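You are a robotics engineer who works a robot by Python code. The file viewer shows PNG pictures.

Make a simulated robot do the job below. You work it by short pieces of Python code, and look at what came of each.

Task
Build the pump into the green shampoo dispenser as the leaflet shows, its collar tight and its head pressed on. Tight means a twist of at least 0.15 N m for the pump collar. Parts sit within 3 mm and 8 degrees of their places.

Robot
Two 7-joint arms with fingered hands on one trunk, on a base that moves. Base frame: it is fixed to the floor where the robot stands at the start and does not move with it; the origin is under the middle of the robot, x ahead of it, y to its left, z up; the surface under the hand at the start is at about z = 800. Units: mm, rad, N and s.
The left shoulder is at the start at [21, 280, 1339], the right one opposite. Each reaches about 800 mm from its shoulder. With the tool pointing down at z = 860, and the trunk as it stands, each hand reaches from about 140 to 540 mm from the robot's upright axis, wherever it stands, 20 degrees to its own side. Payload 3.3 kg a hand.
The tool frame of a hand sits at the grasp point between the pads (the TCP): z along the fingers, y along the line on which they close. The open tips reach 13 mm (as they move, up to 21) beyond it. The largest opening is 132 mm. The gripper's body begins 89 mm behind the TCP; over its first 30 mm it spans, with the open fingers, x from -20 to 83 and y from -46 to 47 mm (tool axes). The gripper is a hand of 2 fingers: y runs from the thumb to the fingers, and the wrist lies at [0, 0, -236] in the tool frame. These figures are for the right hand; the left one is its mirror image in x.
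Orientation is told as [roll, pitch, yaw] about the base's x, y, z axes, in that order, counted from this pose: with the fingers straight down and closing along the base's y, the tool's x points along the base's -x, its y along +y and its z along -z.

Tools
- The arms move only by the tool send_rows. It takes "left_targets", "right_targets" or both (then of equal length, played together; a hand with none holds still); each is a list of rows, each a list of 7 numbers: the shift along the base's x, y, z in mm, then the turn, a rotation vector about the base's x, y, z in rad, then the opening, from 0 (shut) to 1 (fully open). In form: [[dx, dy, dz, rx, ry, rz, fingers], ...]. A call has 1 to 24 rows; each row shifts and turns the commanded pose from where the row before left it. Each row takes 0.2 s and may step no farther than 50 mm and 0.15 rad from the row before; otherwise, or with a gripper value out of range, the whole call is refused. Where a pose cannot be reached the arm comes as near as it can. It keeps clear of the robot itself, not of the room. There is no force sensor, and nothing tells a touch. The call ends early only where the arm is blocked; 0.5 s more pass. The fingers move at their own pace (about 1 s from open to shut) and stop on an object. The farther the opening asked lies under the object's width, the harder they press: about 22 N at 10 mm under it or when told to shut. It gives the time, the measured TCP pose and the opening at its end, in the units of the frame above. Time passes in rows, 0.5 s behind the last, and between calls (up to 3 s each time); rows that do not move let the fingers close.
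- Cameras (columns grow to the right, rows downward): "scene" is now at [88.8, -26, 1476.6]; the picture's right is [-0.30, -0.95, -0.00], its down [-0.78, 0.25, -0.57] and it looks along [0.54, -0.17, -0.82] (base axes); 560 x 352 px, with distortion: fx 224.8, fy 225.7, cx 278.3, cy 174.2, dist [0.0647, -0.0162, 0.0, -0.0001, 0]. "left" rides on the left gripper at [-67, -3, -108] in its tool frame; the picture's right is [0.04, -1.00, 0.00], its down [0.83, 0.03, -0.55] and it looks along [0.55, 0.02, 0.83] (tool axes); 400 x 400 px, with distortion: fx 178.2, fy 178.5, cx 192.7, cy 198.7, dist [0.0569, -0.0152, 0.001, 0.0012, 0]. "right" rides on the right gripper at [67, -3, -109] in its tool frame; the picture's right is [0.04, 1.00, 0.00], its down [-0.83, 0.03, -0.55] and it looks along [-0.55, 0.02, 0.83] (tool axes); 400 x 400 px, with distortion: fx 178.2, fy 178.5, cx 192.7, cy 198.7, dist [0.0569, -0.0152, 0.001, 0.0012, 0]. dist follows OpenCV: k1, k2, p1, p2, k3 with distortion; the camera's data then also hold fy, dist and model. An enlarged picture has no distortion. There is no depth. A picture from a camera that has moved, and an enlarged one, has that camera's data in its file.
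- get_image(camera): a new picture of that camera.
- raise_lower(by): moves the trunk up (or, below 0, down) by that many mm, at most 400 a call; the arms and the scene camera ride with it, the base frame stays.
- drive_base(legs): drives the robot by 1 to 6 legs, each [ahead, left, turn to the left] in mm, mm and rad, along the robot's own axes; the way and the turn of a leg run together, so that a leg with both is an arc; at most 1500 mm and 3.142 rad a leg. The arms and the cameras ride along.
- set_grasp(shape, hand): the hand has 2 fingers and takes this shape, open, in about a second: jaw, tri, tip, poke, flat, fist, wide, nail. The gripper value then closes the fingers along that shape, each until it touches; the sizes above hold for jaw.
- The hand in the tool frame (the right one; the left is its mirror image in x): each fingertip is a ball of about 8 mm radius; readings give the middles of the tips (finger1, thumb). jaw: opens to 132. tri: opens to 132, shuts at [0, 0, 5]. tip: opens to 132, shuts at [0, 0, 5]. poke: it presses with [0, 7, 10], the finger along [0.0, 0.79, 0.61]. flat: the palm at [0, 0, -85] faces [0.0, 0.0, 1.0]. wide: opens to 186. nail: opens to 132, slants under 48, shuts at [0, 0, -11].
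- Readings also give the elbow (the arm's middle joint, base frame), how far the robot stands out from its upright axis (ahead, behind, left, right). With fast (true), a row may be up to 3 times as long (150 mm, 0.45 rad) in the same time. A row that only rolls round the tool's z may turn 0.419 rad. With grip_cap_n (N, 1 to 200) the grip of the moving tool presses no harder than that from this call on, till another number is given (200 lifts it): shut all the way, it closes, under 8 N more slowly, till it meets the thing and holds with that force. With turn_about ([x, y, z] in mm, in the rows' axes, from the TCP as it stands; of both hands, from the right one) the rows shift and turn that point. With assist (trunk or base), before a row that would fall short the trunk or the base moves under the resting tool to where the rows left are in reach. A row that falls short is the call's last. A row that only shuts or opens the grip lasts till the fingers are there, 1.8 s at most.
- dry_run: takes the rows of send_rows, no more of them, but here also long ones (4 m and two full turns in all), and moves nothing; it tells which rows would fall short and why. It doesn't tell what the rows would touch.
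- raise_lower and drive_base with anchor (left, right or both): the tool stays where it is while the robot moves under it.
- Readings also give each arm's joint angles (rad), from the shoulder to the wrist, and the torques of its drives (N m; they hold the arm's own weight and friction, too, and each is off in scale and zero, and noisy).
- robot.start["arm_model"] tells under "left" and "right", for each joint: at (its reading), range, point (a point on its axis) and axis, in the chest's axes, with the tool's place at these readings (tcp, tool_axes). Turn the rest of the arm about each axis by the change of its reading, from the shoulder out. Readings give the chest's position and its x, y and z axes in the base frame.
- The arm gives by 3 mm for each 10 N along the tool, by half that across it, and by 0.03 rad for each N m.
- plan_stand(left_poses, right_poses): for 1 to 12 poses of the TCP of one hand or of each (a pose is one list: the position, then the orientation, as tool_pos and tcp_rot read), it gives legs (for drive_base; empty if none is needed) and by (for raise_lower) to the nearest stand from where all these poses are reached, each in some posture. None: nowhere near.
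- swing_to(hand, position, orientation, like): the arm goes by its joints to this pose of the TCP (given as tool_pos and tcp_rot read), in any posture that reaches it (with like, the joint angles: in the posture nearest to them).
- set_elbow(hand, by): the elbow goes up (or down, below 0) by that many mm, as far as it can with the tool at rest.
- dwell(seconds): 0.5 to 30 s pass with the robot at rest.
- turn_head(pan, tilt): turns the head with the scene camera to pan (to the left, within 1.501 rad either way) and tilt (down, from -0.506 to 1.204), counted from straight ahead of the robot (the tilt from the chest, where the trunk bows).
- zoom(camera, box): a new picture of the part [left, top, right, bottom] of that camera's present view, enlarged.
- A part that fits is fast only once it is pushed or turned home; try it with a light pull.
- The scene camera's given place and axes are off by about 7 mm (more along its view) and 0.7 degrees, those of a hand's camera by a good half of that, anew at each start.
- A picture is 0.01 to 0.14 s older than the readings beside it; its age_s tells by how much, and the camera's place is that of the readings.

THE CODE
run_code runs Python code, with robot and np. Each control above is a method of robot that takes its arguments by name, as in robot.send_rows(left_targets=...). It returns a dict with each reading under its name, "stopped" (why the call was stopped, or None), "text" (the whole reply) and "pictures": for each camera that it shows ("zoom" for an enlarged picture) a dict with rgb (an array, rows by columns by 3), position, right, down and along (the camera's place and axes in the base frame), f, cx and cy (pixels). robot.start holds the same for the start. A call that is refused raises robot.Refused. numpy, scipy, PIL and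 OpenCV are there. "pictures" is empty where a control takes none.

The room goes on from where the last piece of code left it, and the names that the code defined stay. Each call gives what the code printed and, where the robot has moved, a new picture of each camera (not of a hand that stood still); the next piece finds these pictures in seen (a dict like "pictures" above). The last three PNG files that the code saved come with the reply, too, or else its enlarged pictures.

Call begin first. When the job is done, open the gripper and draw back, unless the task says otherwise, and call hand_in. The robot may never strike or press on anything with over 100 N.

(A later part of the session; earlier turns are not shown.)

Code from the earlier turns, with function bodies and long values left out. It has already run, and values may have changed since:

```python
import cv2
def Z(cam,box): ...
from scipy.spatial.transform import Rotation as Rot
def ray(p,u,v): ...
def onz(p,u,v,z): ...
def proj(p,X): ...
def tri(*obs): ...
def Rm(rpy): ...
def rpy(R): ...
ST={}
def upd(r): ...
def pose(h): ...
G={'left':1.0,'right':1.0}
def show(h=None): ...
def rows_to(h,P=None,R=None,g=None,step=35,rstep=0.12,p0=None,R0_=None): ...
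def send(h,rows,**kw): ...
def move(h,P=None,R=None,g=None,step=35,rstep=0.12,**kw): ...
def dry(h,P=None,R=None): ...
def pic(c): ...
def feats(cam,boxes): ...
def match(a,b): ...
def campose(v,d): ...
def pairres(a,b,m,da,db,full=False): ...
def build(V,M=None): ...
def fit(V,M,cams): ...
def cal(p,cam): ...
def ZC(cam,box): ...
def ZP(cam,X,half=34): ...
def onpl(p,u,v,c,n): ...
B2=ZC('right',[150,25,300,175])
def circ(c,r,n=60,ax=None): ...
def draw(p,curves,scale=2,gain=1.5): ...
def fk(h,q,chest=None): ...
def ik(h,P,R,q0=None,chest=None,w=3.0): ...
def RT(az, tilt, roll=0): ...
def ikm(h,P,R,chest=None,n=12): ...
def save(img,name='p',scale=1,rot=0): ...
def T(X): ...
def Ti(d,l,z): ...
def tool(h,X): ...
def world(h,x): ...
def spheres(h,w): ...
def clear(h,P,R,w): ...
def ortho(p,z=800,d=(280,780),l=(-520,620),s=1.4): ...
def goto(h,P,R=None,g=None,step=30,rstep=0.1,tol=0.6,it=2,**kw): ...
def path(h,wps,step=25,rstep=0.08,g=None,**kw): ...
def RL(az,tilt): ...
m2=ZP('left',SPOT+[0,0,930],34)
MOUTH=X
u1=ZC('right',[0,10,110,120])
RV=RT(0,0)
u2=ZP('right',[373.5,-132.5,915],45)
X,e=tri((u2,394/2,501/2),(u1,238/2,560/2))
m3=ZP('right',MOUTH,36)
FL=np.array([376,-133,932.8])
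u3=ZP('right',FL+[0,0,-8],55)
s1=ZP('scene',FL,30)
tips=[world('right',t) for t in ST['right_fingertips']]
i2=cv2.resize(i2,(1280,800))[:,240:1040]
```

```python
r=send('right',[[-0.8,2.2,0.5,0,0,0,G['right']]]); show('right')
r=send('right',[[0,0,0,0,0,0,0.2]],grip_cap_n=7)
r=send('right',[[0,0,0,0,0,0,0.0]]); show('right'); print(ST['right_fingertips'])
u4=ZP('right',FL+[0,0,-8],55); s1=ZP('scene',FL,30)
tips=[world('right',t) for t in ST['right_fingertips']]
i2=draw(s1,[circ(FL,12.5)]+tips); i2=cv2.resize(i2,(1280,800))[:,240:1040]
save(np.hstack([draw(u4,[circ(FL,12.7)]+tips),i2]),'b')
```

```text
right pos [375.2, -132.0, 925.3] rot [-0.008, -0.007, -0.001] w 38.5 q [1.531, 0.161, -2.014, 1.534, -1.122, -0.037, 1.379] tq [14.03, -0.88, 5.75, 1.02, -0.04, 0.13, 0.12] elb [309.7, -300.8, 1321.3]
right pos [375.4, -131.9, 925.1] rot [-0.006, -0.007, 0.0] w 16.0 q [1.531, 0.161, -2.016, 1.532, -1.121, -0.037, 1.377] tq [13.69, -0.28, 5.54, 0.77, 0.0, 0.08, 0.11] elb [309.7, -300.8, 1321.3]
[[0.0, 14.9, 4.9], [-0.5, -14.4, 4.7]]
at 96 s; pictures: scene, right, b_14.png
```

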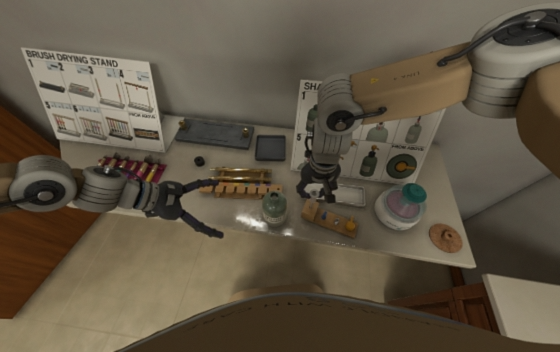

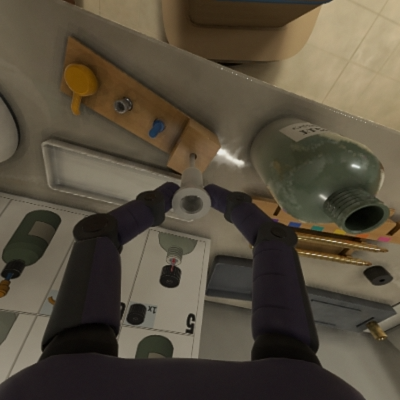

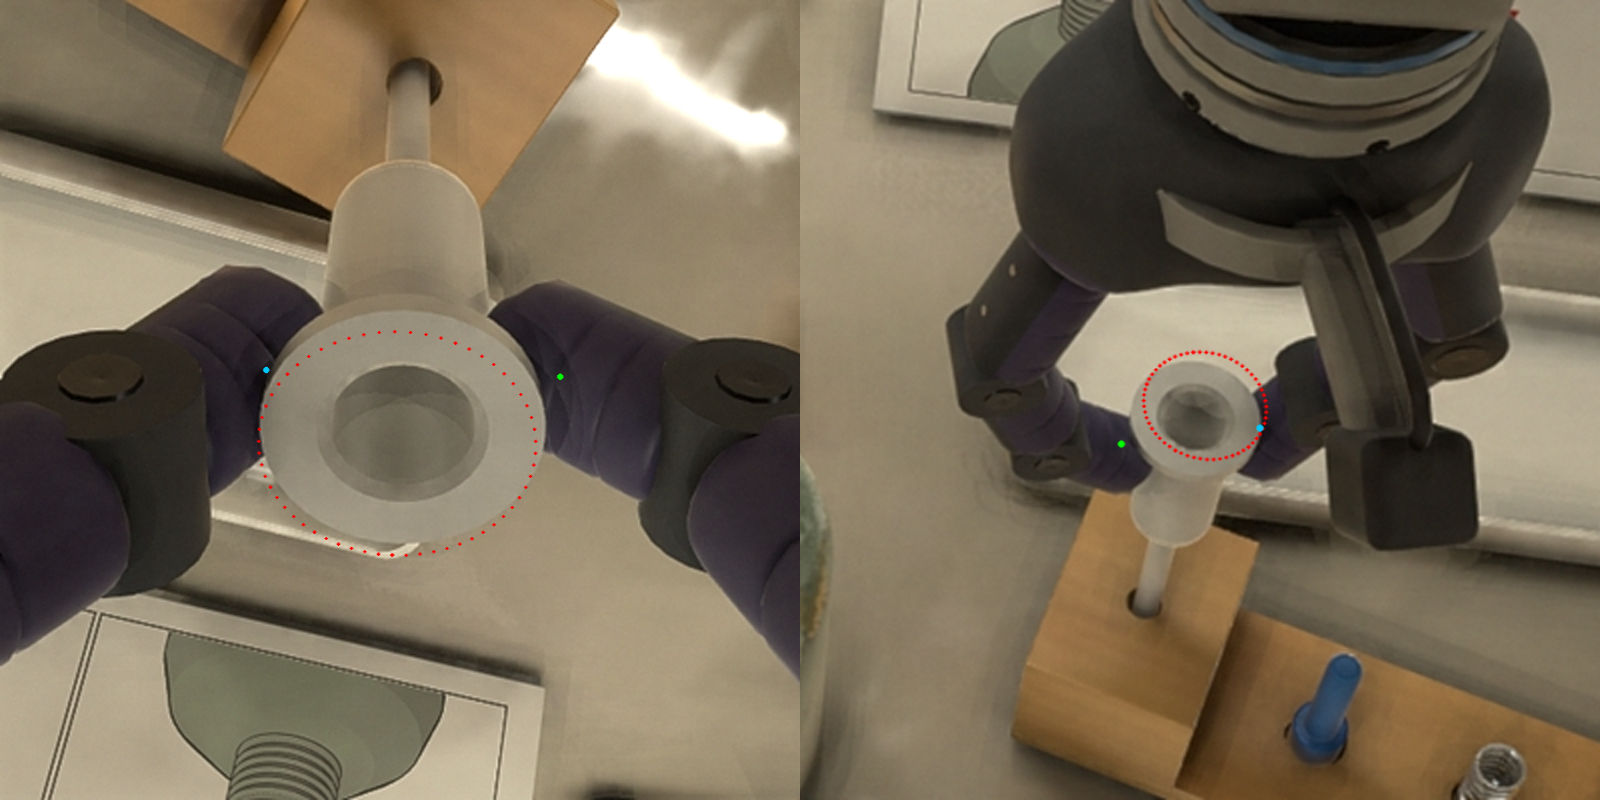

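```python
r=send('right',[[0,0,5,0,0,0,0]]*4,grip_cap_n=10); show('right')
u5=ZP('right',FL+[0,0,-20],80)
r=send('right',[[0,0,8,0,0,0,0]]*5+[[0,0,15,0,0,0,0]]*6); show('right')
p,R=pose('right')
l1=ZP('left',p+[0,0,-60],70); u6=ZP('right',p+[0,0,-30],55)
save(np.hstack([draw(u5,[],1.5),draw(u6,[],1.5),draw(l1,[np.array([p+[0,0,-z] for z in range(0,130,10)])],1.5)]),'b')
```

```text
right pos [377.0, -132.8, 944.3] rot [-0.006, -0.007, 0.0] w 14.5 q [1.571, 0.175, -1.986, 1.574, -1.157, -0.016, 1.4] tq [13.98, -0.64, 5.81, 0.48, -0.07, 0.2, 0.07] elb [310.9, -305.2, 1332.7]
right pos [377.1, -132.5, 1074.6] rot [-0.004, 0.0, 0.001] w 14.4 q [1.937, 0.209, -1.916, 1.742, -1.253, 0.3, 1.518] tq [13.33, 0.65, 5.67, -0.45, -0.01, 0.19, 0.04] elb [297.2, -315.5, 1434.0]
at 100 s; pictures: scene, right, b_15.png
```

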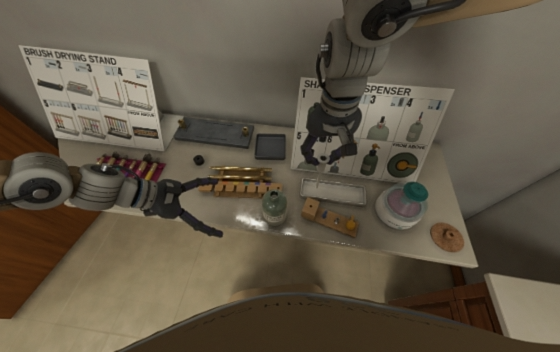

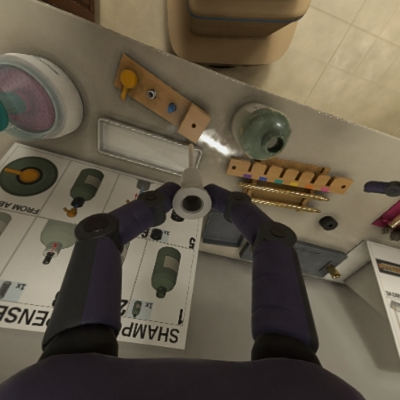

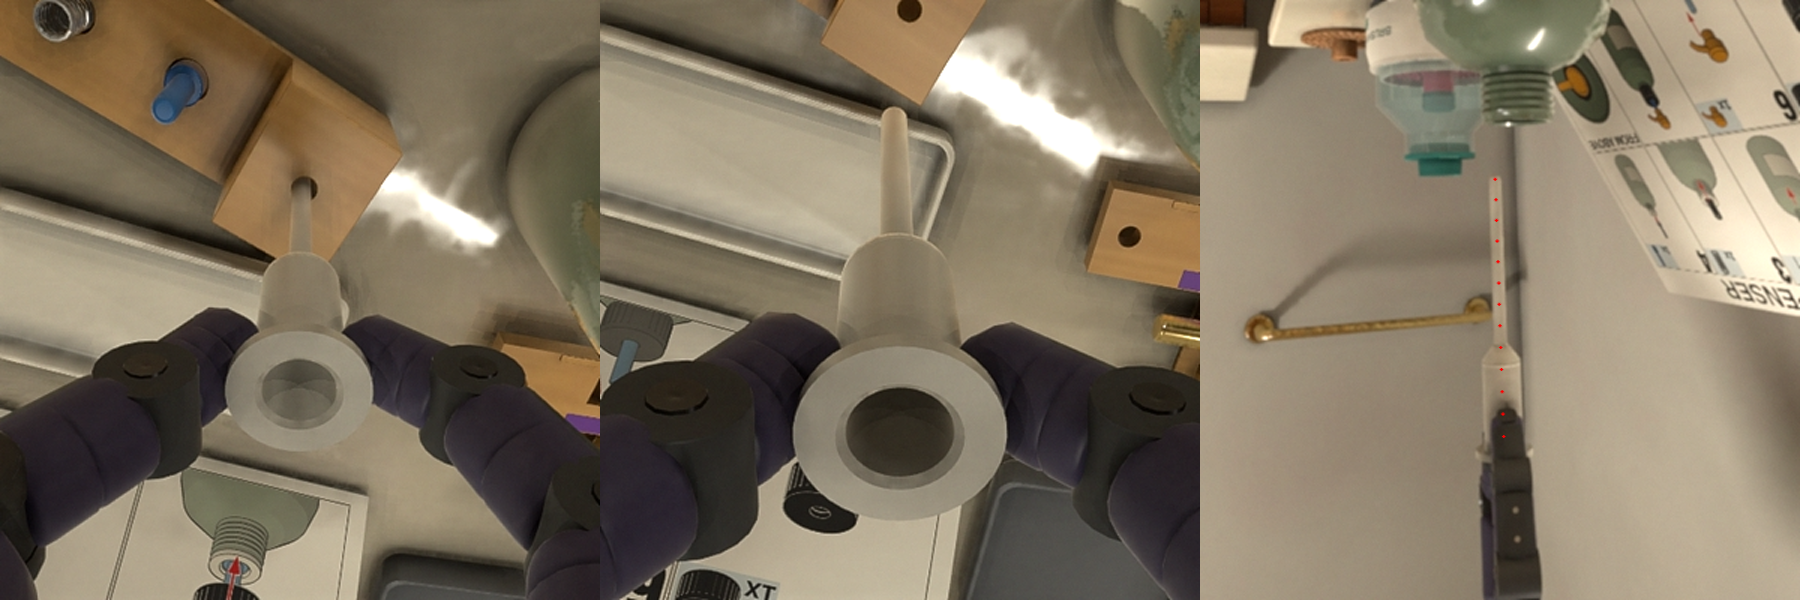

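```python
X,e=tri((u6,(893-600)/1.5,117/1.5),(l1,(1495.5-1200)/1.5,177/1.5)); TIP=tool('right',X); print(X,e,TIP)
X,e=tri((u6,(900-600)/1.5,432/1.5),(l1,(1505-1200)/1.5,457/1.5)); FLT=tool('right',X); print(X,e,FLT)
r=move('right',MOUTH+[0,0,135]-RV@[TIP[0],TIP[1],0],RV,step=15); show('right')
def up(p): # turn a picture so it reads upright
    return np.ascontiguousarray(np.rot90(p,2))
def two(X,cs,hr=34,hl=34,sc=2):
    a=ZP('right',X,hr); b=ZP('left',X,hl)
    save(np.hstack([draw(a,cs,sc),draw(b,cs,sc)]),'t'); return a,b
a,b=two(MOUTH+[0,0,10],[circ(MOUTH,12.7),world('right',TIP)])
```

```text
[ 377.625 -135.215  953.765] [0.22, 0.22] [ -0.523  -2.232 120.845]
[ 376.81  -131.315 1082.949] [0.99, 0.99] [ 0.289  1.151 -8.354]
right pos [377.2, -20.2, 1074.6] rot [-0.002, -0.005, 0.001] w 14.4 q [1.915, -0.157, -1.902, 1.393, -1.248, 0.389, 1.559] tq [12.88, 2.22, 5.54, -0.59, 0.14, 0.03, 0.12] elb [291.7, -206.9, 1425.4]
at 102 s; pictures: scene, right, t_16.png
```

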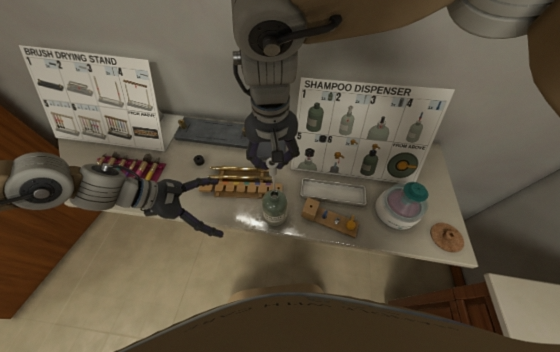

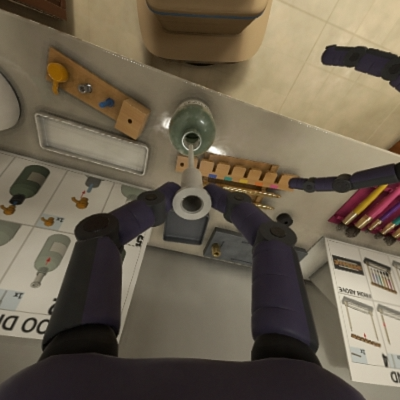

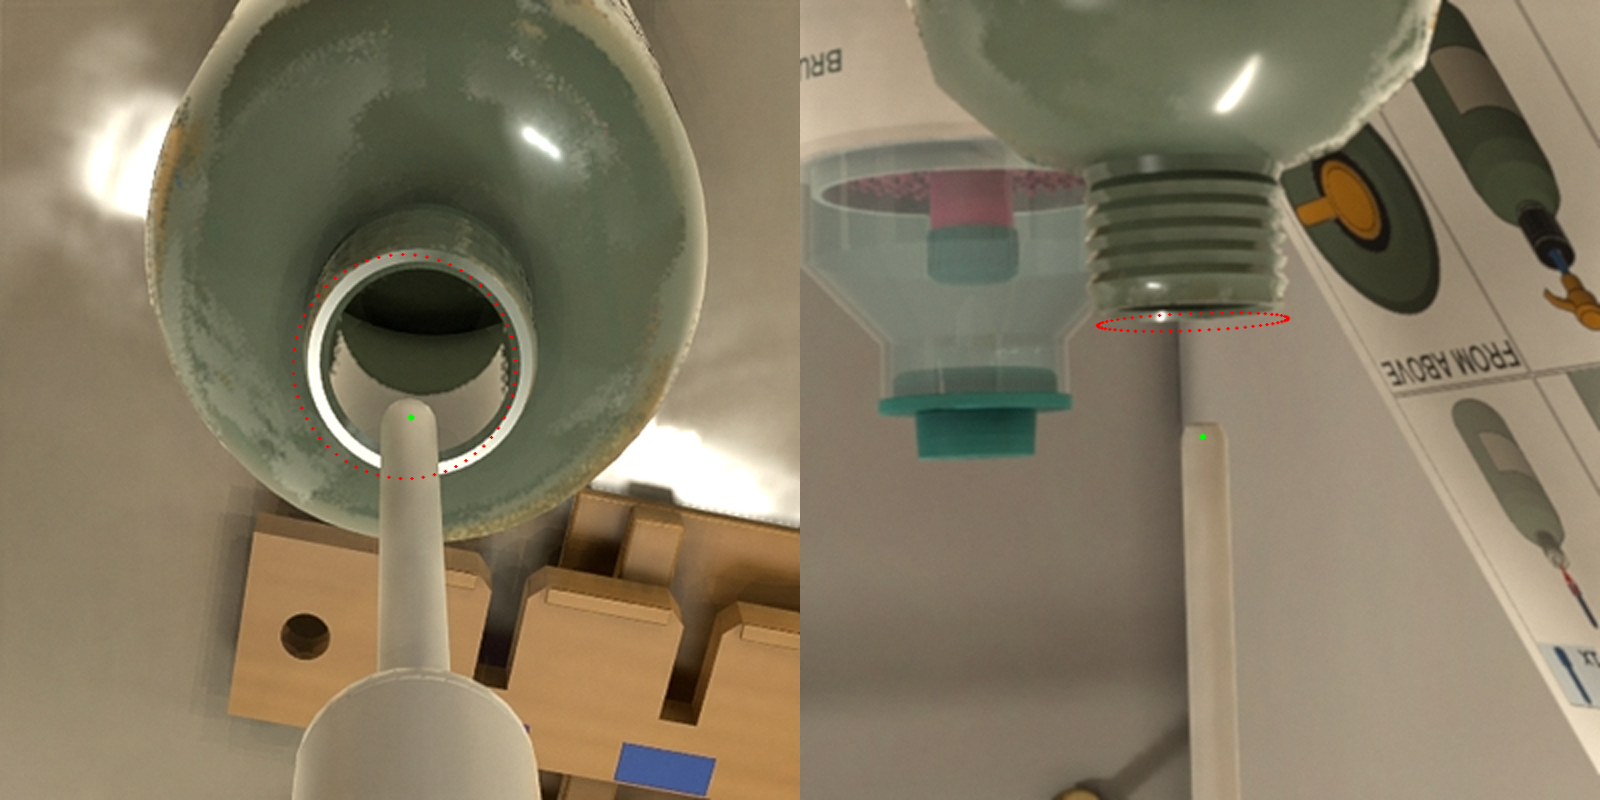

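```python
Xm,e=tri((a,420/2,360/2),(b,387/2,313/2)); Xt,e2=tri((a,409/2,420/2),(b,404/2,424/2)); print(Xm,e,Xt,e2)
MOUTH=Xm
p,R=pose('right'); ax=world('right',FLT)-Xt; ax/=np.linalg.norm(ax); w=np.cross(ax,[0,0,1]); print(ax,w)
R2=Rot.from_rotvec(w).as_matrix()@R
tt=tool('right',Xt); P=np.array([Xm[0],Xm[1],Xt[2]])-R2@tt
r=move('right',P,R2)
r=send('right',[[0,0,-6,0,0,0,0]]*5+[[0,0,-10,0,0,0,0]]*6); show('right')
a,b=two(MOUTH+[0,0,12],[circ(MOUTH,12.7)],hr=40)
```

```text
[376.9   -21.874 937.624] [0.0, 0.0] [378.929 -22.793 952.302] [0.24, 0.24]
[-0.016  0.029  0.999] [ 0.029  0.016 -0.   ]
right pos [377.6, -21.5, 983.6] rot [0.025, 0.011, 0.0] w 14.1 q [1.696, -0.159, -2.002, 1.332, -1.133, 0.23, 1.517] tq [13.24, 0.89, 5.66, -0.05, 0.17, 0.05, 0.11] elb [303.0, -208.9, 1360.9]
at 105 s; pictures: scene, right, t_17.png
```

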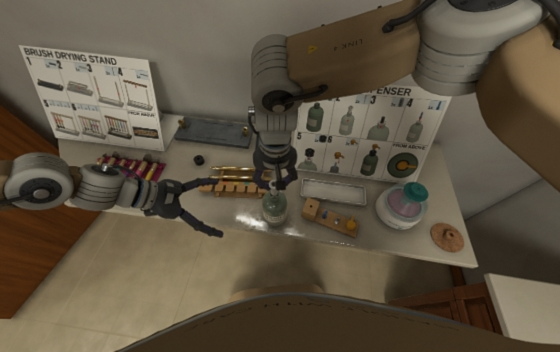

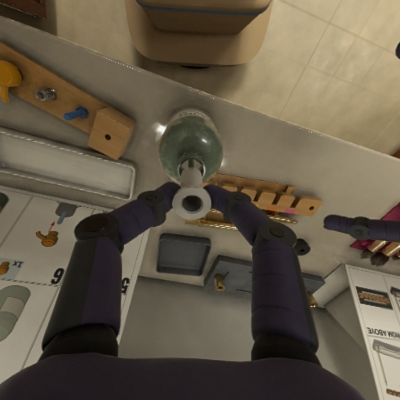

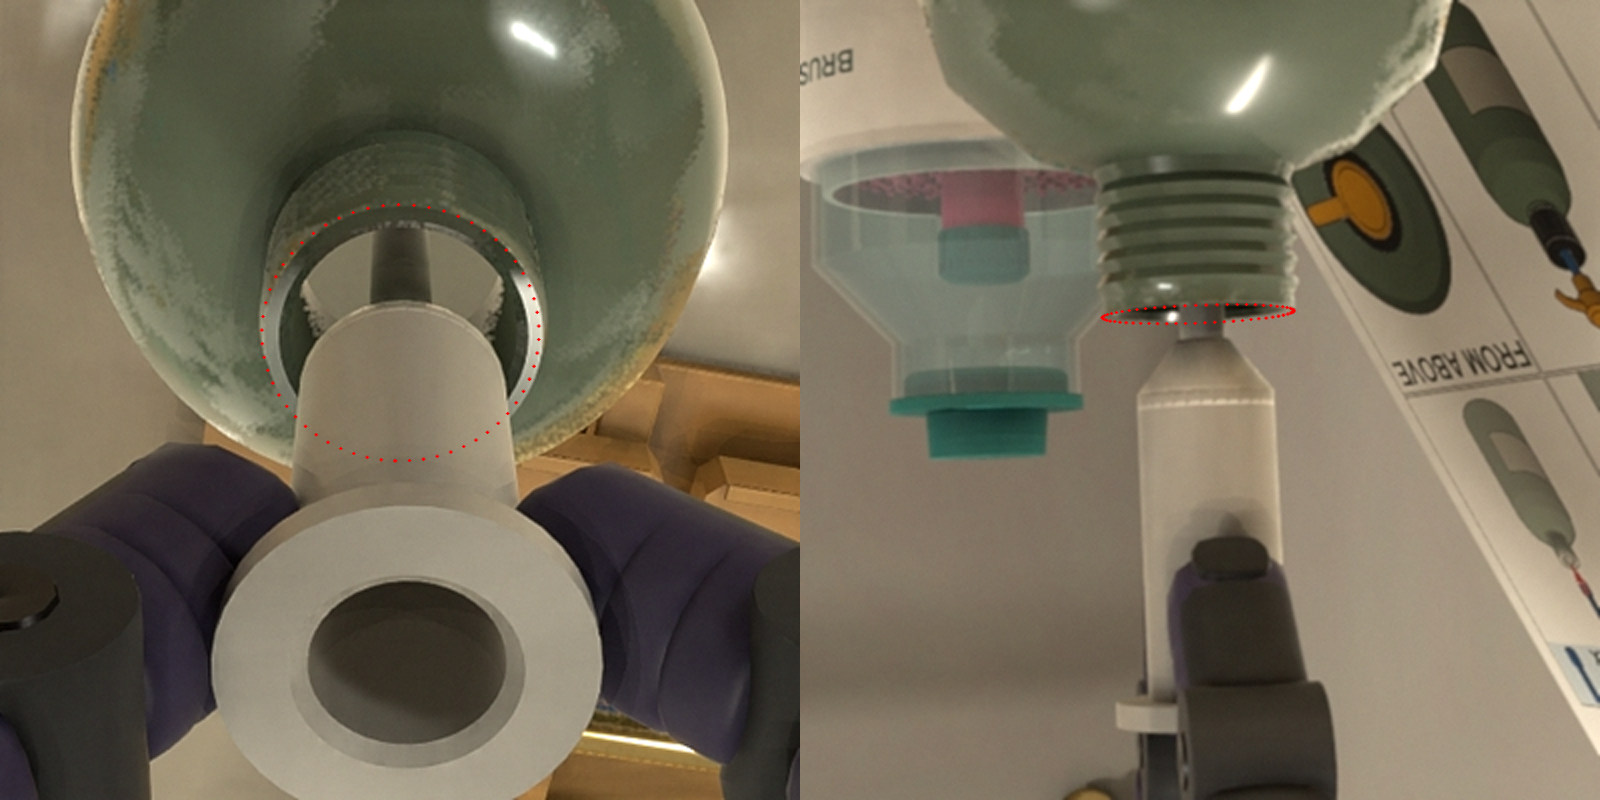

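```python
r=send('right',[[-0.4,0,-4,0,0,0,0]]+[[0,0,-4,0,0,0,0]]*5+[[0,0,-3,0,0,0,0]]); show('right')
b0=ZP('left',MOUTH+[0,0,12],34)
r=send('right',[[0,0,0,0,0,0,0.14],[0,0,0,0,0,0,0.18],[0,0,0,0,0,0,0.22],[0,0,0,0,0,0,0.28]]); show('right')
a=ZP('right',MOUTH,45); b=ZP('left',MOUTH+[0,0,12],34)
save(np.hstack([draw(b0,[],1.5),draw(a,[],1.5),draw(b,[],1.5)]),'t')
```

```text
right pos [374.9, -21.9, 957.3] rot [0.025, 0.011, 0.0] w 14.1 q [1.656, -0.176, -2.058, 1.307, -1.077, 0.211, 1.517] tq [13.67, -0.2, 5.45, -0.09, 0.16, 0.07, 0.05] elb [304.2, -203.1, 1346.1]
right pos [375.1, -21.6, 957.7] rot [0.027, 0.011, -0.001] w 36.6 q [1.656, -0.175, -2.058, 1.307, -1.077, 0.211, 1.517] tq [13.42, 0.25, 5.21, -0.11, 0.1, 0.13, 0.09] elb [304.2, -203.1, 1346.1]
at 109 s; pictures: scene, right, t_18.png
```

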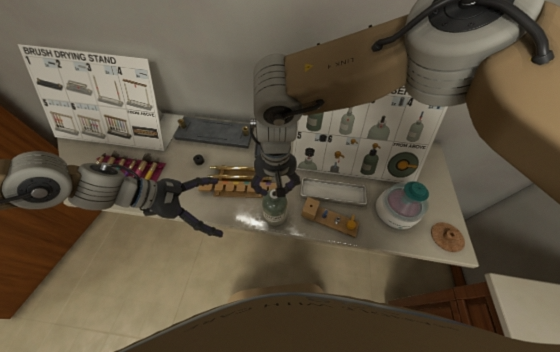

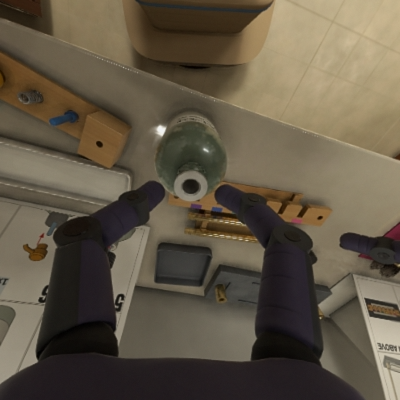

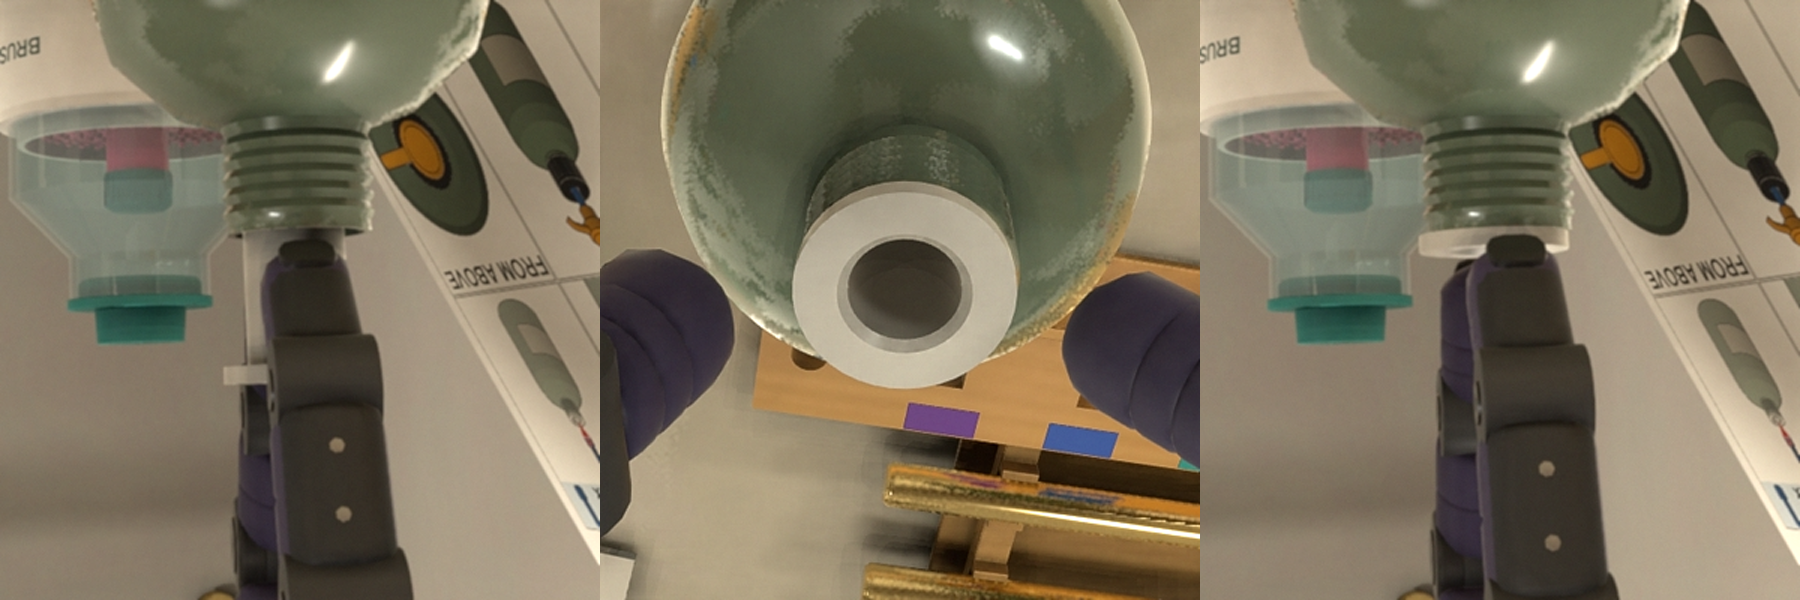

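```python
SPR=np.array([332.5,-209.5,831]); RS=RT(1.05,0)
r=path('right',[([376,-22,1000],RV),([345,-170,980],RT(0.7,0)),(SPR+[0,0,75],RS)],step=25,g=0.22)
show('right')
c1=ZP('right',SPR,45)
r=move('right',SPR+[0,0,30],RS,step=12); show('right')
c2=ZP('right',SPR,45)
cs=[circ(SPR,5)]
save(np.hstack([draw(c1,cs),draw(c2,cs)]),'t')
```

```text
right pos [334.4, -211.4, 903.4] rot [-0.001, 0.001, 1.048] w 28.3 q [1.585, 0.407, -2.175, 1.838, -0.986, -0.145, 0.337] tq [12.95, -0.48, 5.19, 1.34, 0.01, 0.03, 0.11] elb [298.8, -374.7, 1324.0]
right pos [332.4, -207.7, 860.7] rot [-0.001, 0.001, 1.048] w 28.3 q [1.438, 0.386, -2.149, 1.716, -0.962, -0.213, 0.253] tq [13.09, 0.23, 5.42, 1.68, -0.02, 0.01, 0.13] elb [297.7, -365.8, 1287.7]
at 114 s; pictures: scene, right, t_19.png
```

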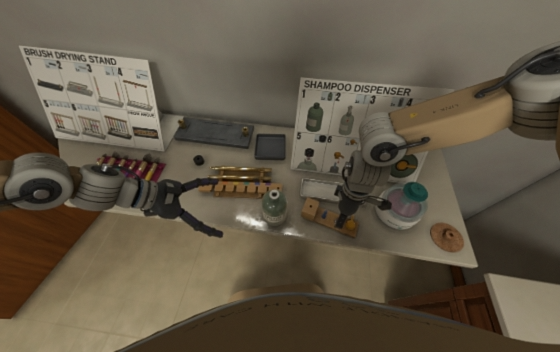

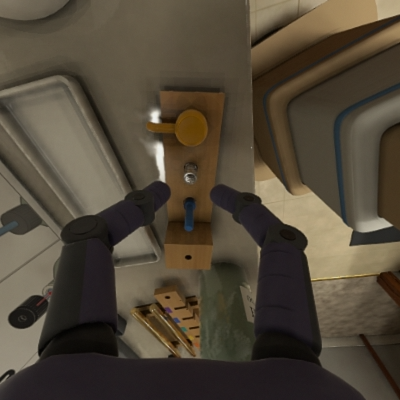

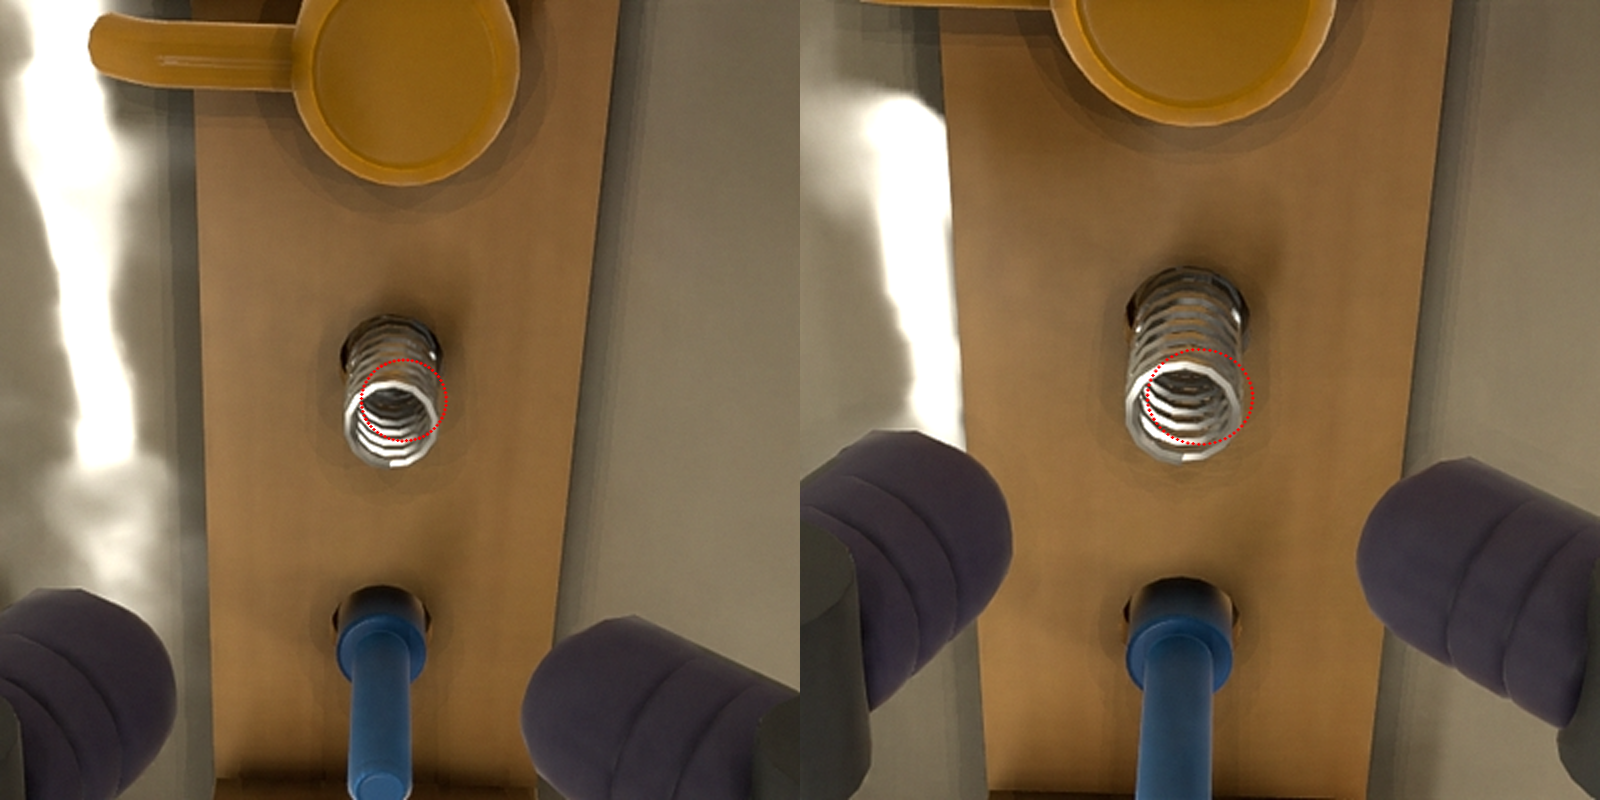

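```python
print(tri((c1,196,212),(c2,192,206)))
X,e=tri((c1,196,212),(c2,192,206),(u5,60/1.5,18/1.5)); print(X,e); SPR=X
print('hole',tri((c1,196,179),(c2,194,160)), 'piston top',tri((c1,190,394),(u5,167/1.5,107/1.5)),tri((c1,190,394),(u2,52,26)))
tips=[world('right',t) for t in ST['right_fingertips']]
s1=ZP('scene',SPR+[0,0,10],30); l1=ZP('left',SPR+[0,0,10],34)
i2=draw(s1,[circ(SPR,5.4)]+tips); i2=cv2.resize(i2,(1280,800))[:,240:1040]
save(np.hstack([i2,draw(l1,[circ(SPR,5.4)]+tips)]),'b')
```

```text
(array([ 337.233, -203.522,  819.706]), [0.26, 0.26])
[ 334.331 -206.789  827.923] [1.25, 1.13, 2.17]
hole (array([ 336.593, -204.68 ,  799.502]), [0.24, 0.24]) piston top (array([ 352.313, -172.902,  849.887]), [1.82, 1.82]) (array([ 353.758, -173.69 ,  851.279]), [0.0, 0.0])
at 114 s; pictures: b_20.png
```

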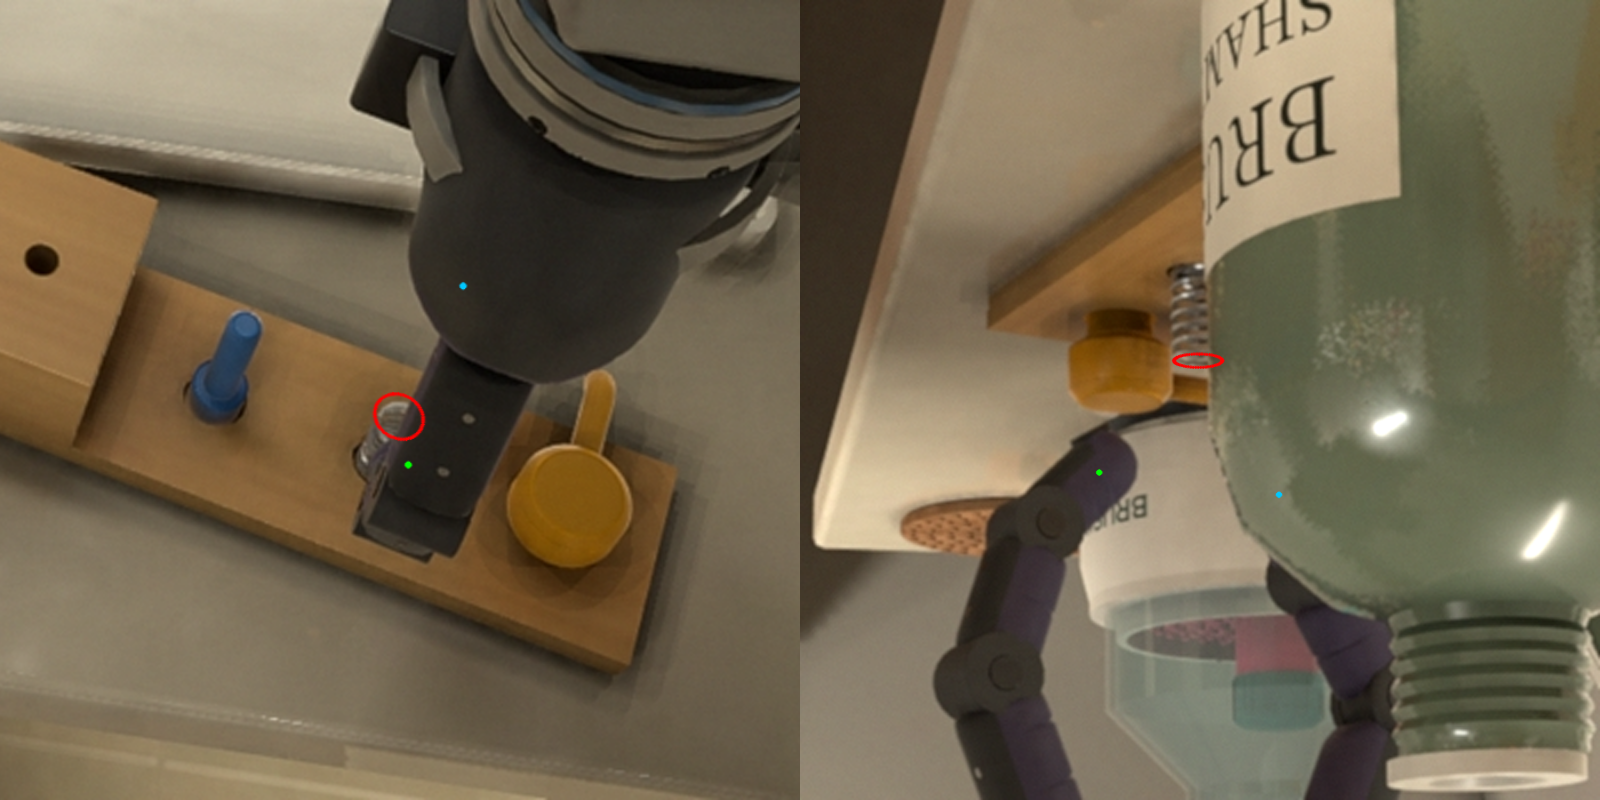

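```python
SPR=onz(c2,192,206,830); print(SPR,onz(c1,196,212,830),onz(c2,194,160,808.5))
r=move('right',SPR+[0,0,1],RS,g=0.18,step=8); show('right')
c3=ZP('right',SPR,40); l1=ZP('left',SPR+[0,0,0],34)
tips=[world('right',t) for t in ST['right_fingertips']]
axis=world('right',[[0,0,z] for z in range(-5,30,2)])
save(np.hstack([draw(c3,[circ(SPR,5.4),axis]+tips),draw(l1,[circ(SPR,5.4),axis]+tips)]),'b')
```

```text
[ 334.774 -208.28   830.   ] [ 335.167 -207.065  830.   ] [ 334.759 -208.307  808.5  ]
right pos [334.4, -208.8, 834.6] rot [0.004, -0.001, 1.054] w 24.1 q [1.368, 0.363, -2.168, 1.606, -0.904, -0.213, 0.175] tq [12.27, 0.23, 4.82, 1.78, 0.15, 0.02, 0.14] elb [293.2, -360.5, 1268.5]
at 115 s; pictures: scene, right, b_21.png
```

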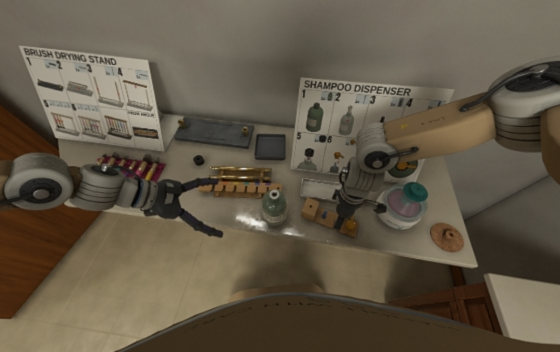

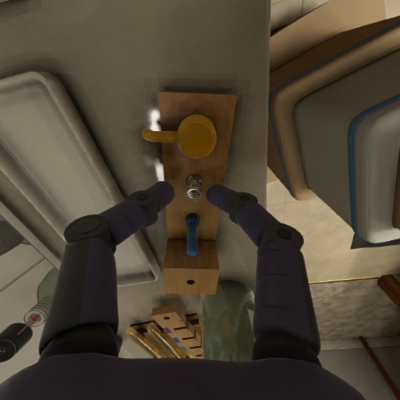

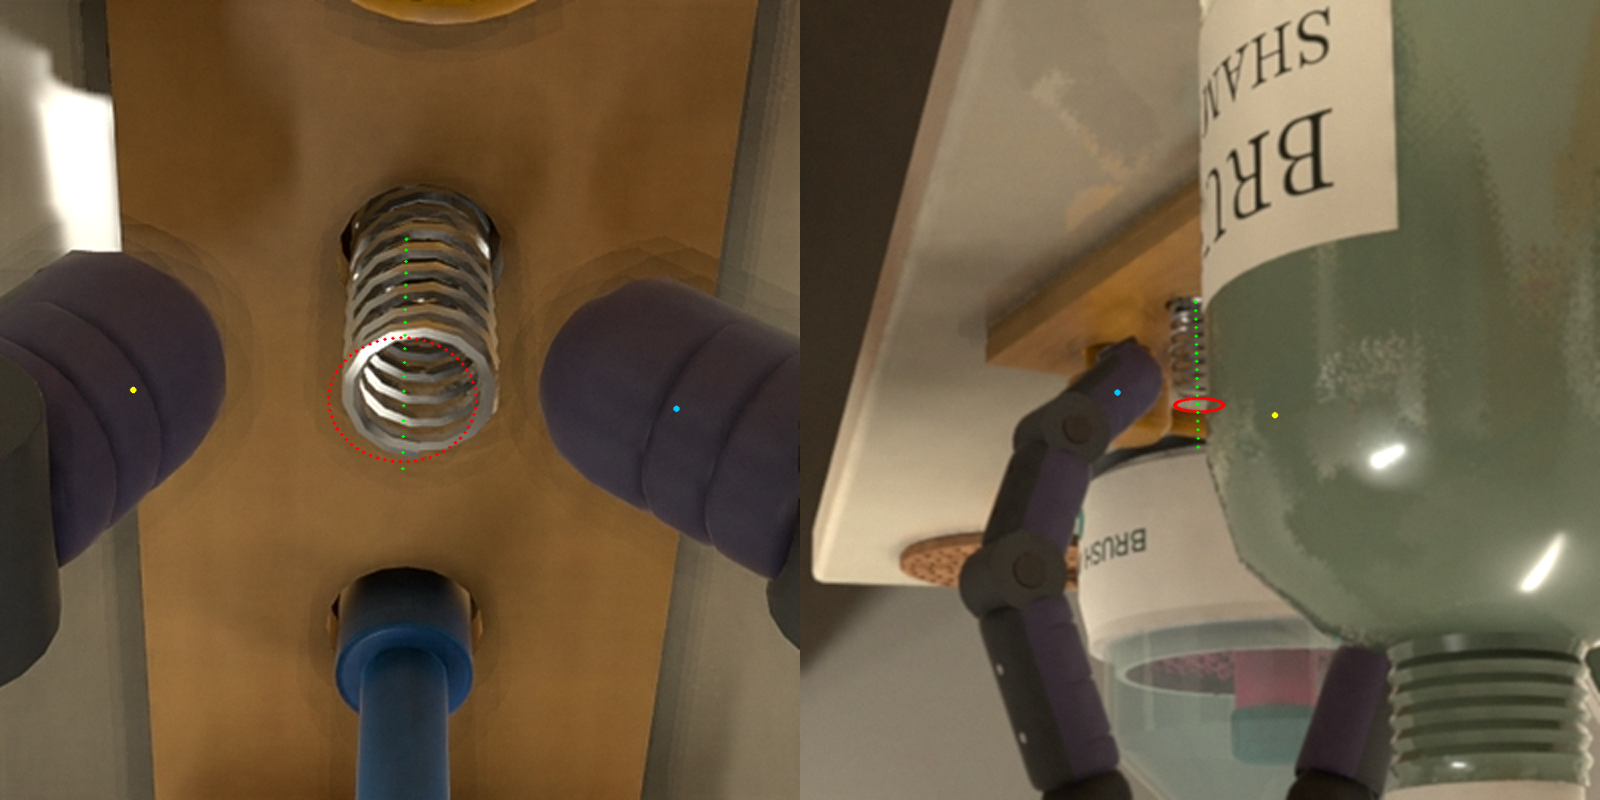

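```python
def tmove(h,v,dz=0,g=None,n=1,**kw):
    p,R=pose(h); d=(R@np.array(v,float)+[0,0,dz])/n
    return send(h,[list(d)+[0,0,0,G[h] if g is None else g]]*n,**kw)
r=tmove('right',[0.3,1.8,0],-3); show('right')
c3=ZP('right',SPR,40)
r=send('right',[[0,0,0,0,0,0,0.0]],grip_cap_n=5); show('right'); print(ST['right_fingertips'])
c4=ZP('right',SPR,40); l1=ZP('left',SPR+[0,0,0],34)
axis=world('right',[[0,0,z] for z in range(-5,30,2)])
save(np.hstack([draw(c3,[axis],1.5),draw(c4,[axis],1.5),draw(l1,[axis],1.5)]),'b')
```

```text
right pos [333.6, -208.7, 830.2] rot [0.002, -0.001, 1.054] w 24.2 q [1.358, 0.36, -2.169, 1.599, -0.897, -0.222, 0.173] tq [12.38, -0.59, 4.95, 1.65, 0.04, 0.01, 0.12] elb [296.0, -360.6, 1264.6]
right pos [333.5, -208.8, 830.3] rot [0.004, -0.001, 1.054] w 9.4 q [1.358, 0.36, -2.169, 1.599, -0.897, -0.222, 0.173] tq [12.28, -0.65, 4.82, 1.4, 0.08, 0.07, 0.09] elb [296.0, -360.6, 1264.6]
[[0.4, 12.5, 5.5], [-0.3, -11.9, 4.2]]
at 117 s; pictures: scene, right, b_22.png
```

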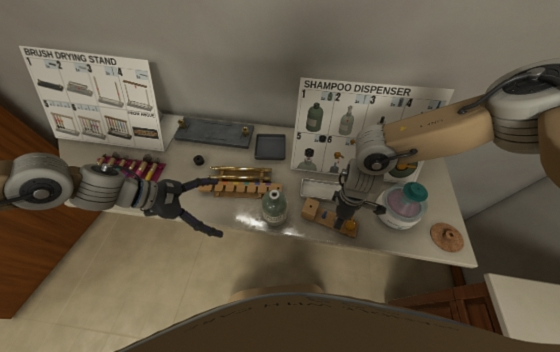

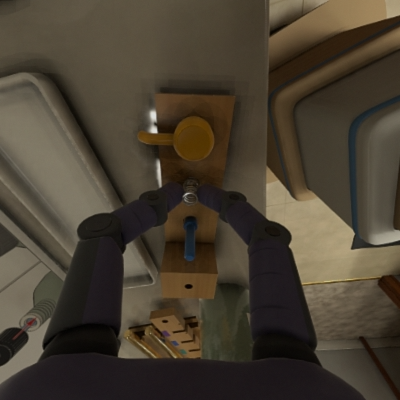

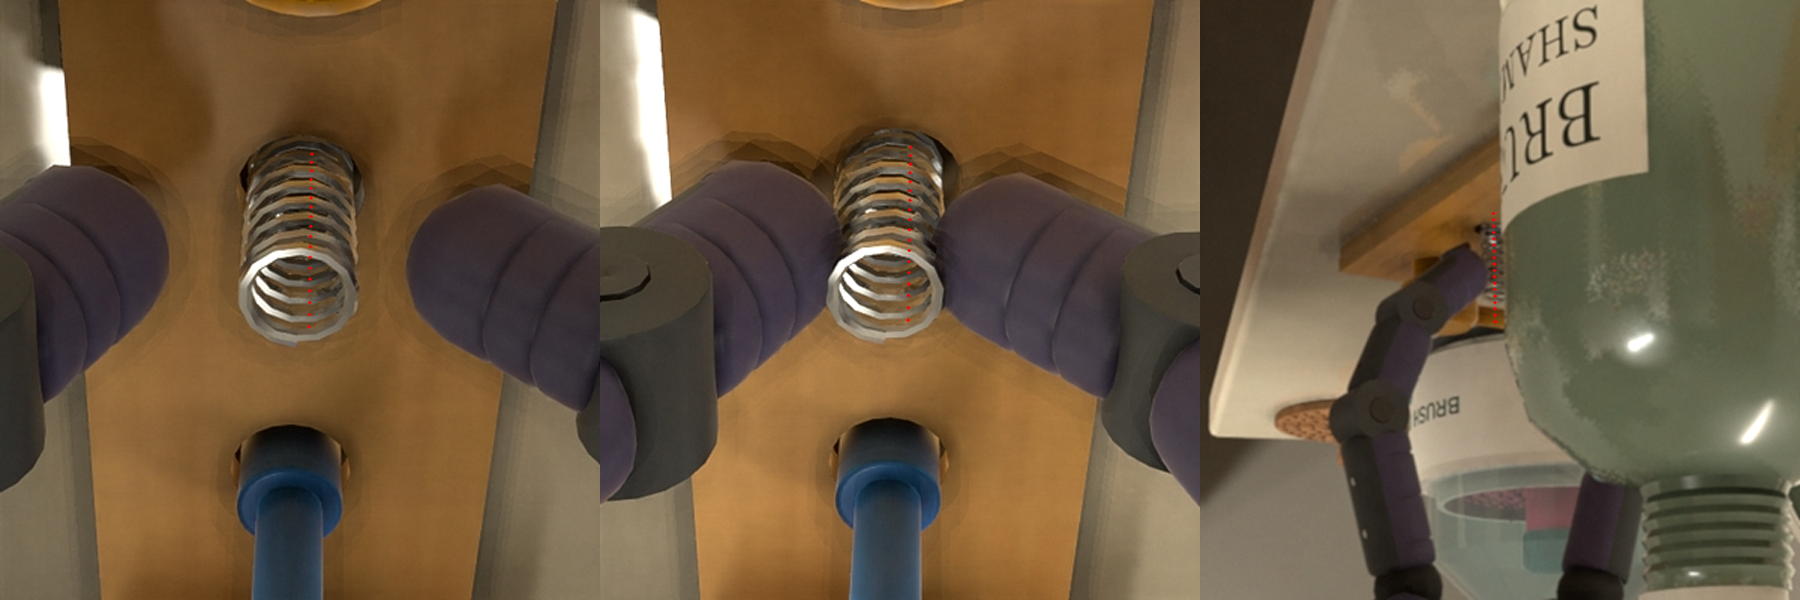

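```python
r=send('right',[[0,0,4,0,0,0,0]]*4+[[0,0,10,0,0,0,0]]*3); show('right')
c5=ZP('right',pose('right')[0],40)
BORE=np.array([376.3,-22,940.5])
r=path('right',[([338,-200,985],RS),([370,-60,990],RT(0.1,0)),(BORE+[0,1.9,38],RV)],step=22); show('right')
a=ZP('right',BORE+[0,0,20],40); b=ZP('left',BORE+[0,0,20],34)
axis=world('right',[[0,-1.9,z] for z in range(-5,40,2)])
save(np.hstack([draw(a,[axis,circ(BORE,12.7)],2),draw(b,[axis,circ(BORE,12.7)],2)]),'b')
```

```text
right pos [332.5, -210.0, 878.1] rot [0.002, 0.001, 1.053] w 8.6 q [1.466, 0.41, -2.117, 1.756, -1.002, -0.201, 0.262] tq [12.5, -0.74, 5.17, 1.16, 0.04, 0.19, 0.09] elb [293.3, -373.3, 1294.0]
right pos [378.5, -16.5, 976.1] rot [0.007, -0.005, -0.003] w 8.6 q [1.62, -0.187, -1.943, 1.258, -1.213, 0.148, 1.47] tq [12.98, 0.04, 5.71, 0.16, 0.15, 0.09, 0.11] elb [299.9, -200.0, 1346.8]
at 123 s; pictures: scene, right, b_23.png
```

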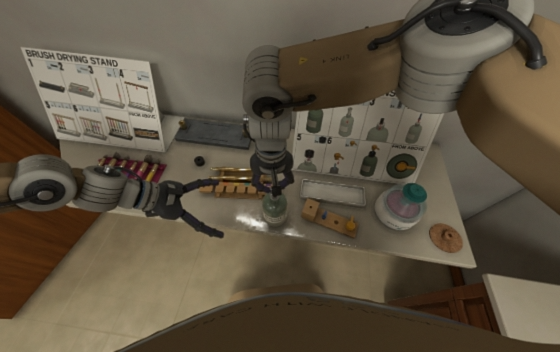

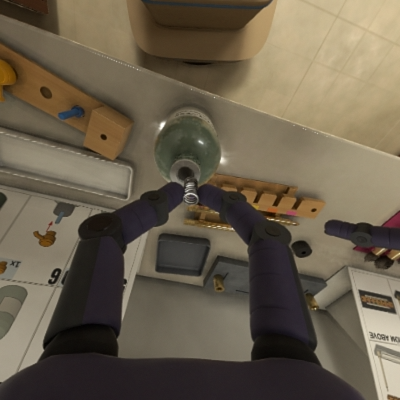

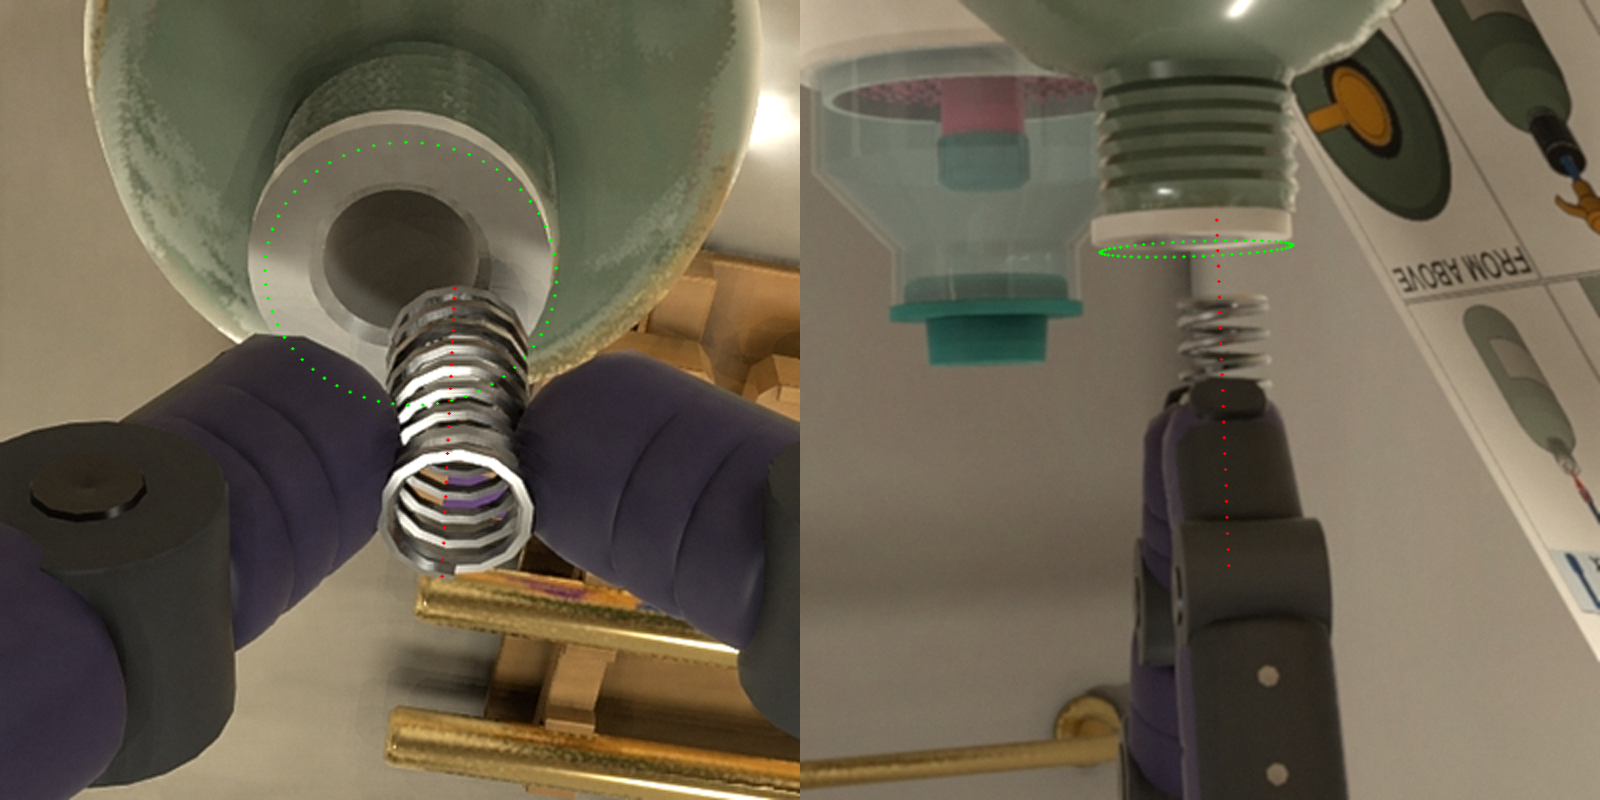

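```python
Xb,e=tri((a,403/2,256/2),(b,392/2,240/2)); Xs,e2=tri((a,459/2,347/2),(b,423/2,297/2)); print(Xb,e,Xs,e2,tool('right',Xs))
d=Xb-Xs+[0,0,3.5]; print(d)
r=send('right',[[d[0],d[1],0,0,0,0,0],[0,0,d[2],0,0,0,0]]); show('right')
a=ZP('right',BORE+[0,0,10],40); b=ZP('left',BORE+[0,0,10],34)
save(np.hstack([draw(a,[],2),draw(b,[],2)]),'b')
```

```text
[375.442 -22.648 939.122] [0.56, 0.56] [379.142 -17.537 947.278] [0.0, 0.0] [-0.501 -1.236 28.817]
[-3.7   -5.112 -4.656]
right pos [372.3, -22.3, 972.8] rot [0.003, -0.003, 0.0] w 8.6 q [1.611, -0.166, -1.941, 1.295, -1.211, 0.129, 1.478] tq [13.43, 0.26, 5.51, 0.29, 0.08, 0.08, 0.1] elb [304.2, -206.4, 1345.7]
at 124 s; pictures: scene, right, b_24.png
```

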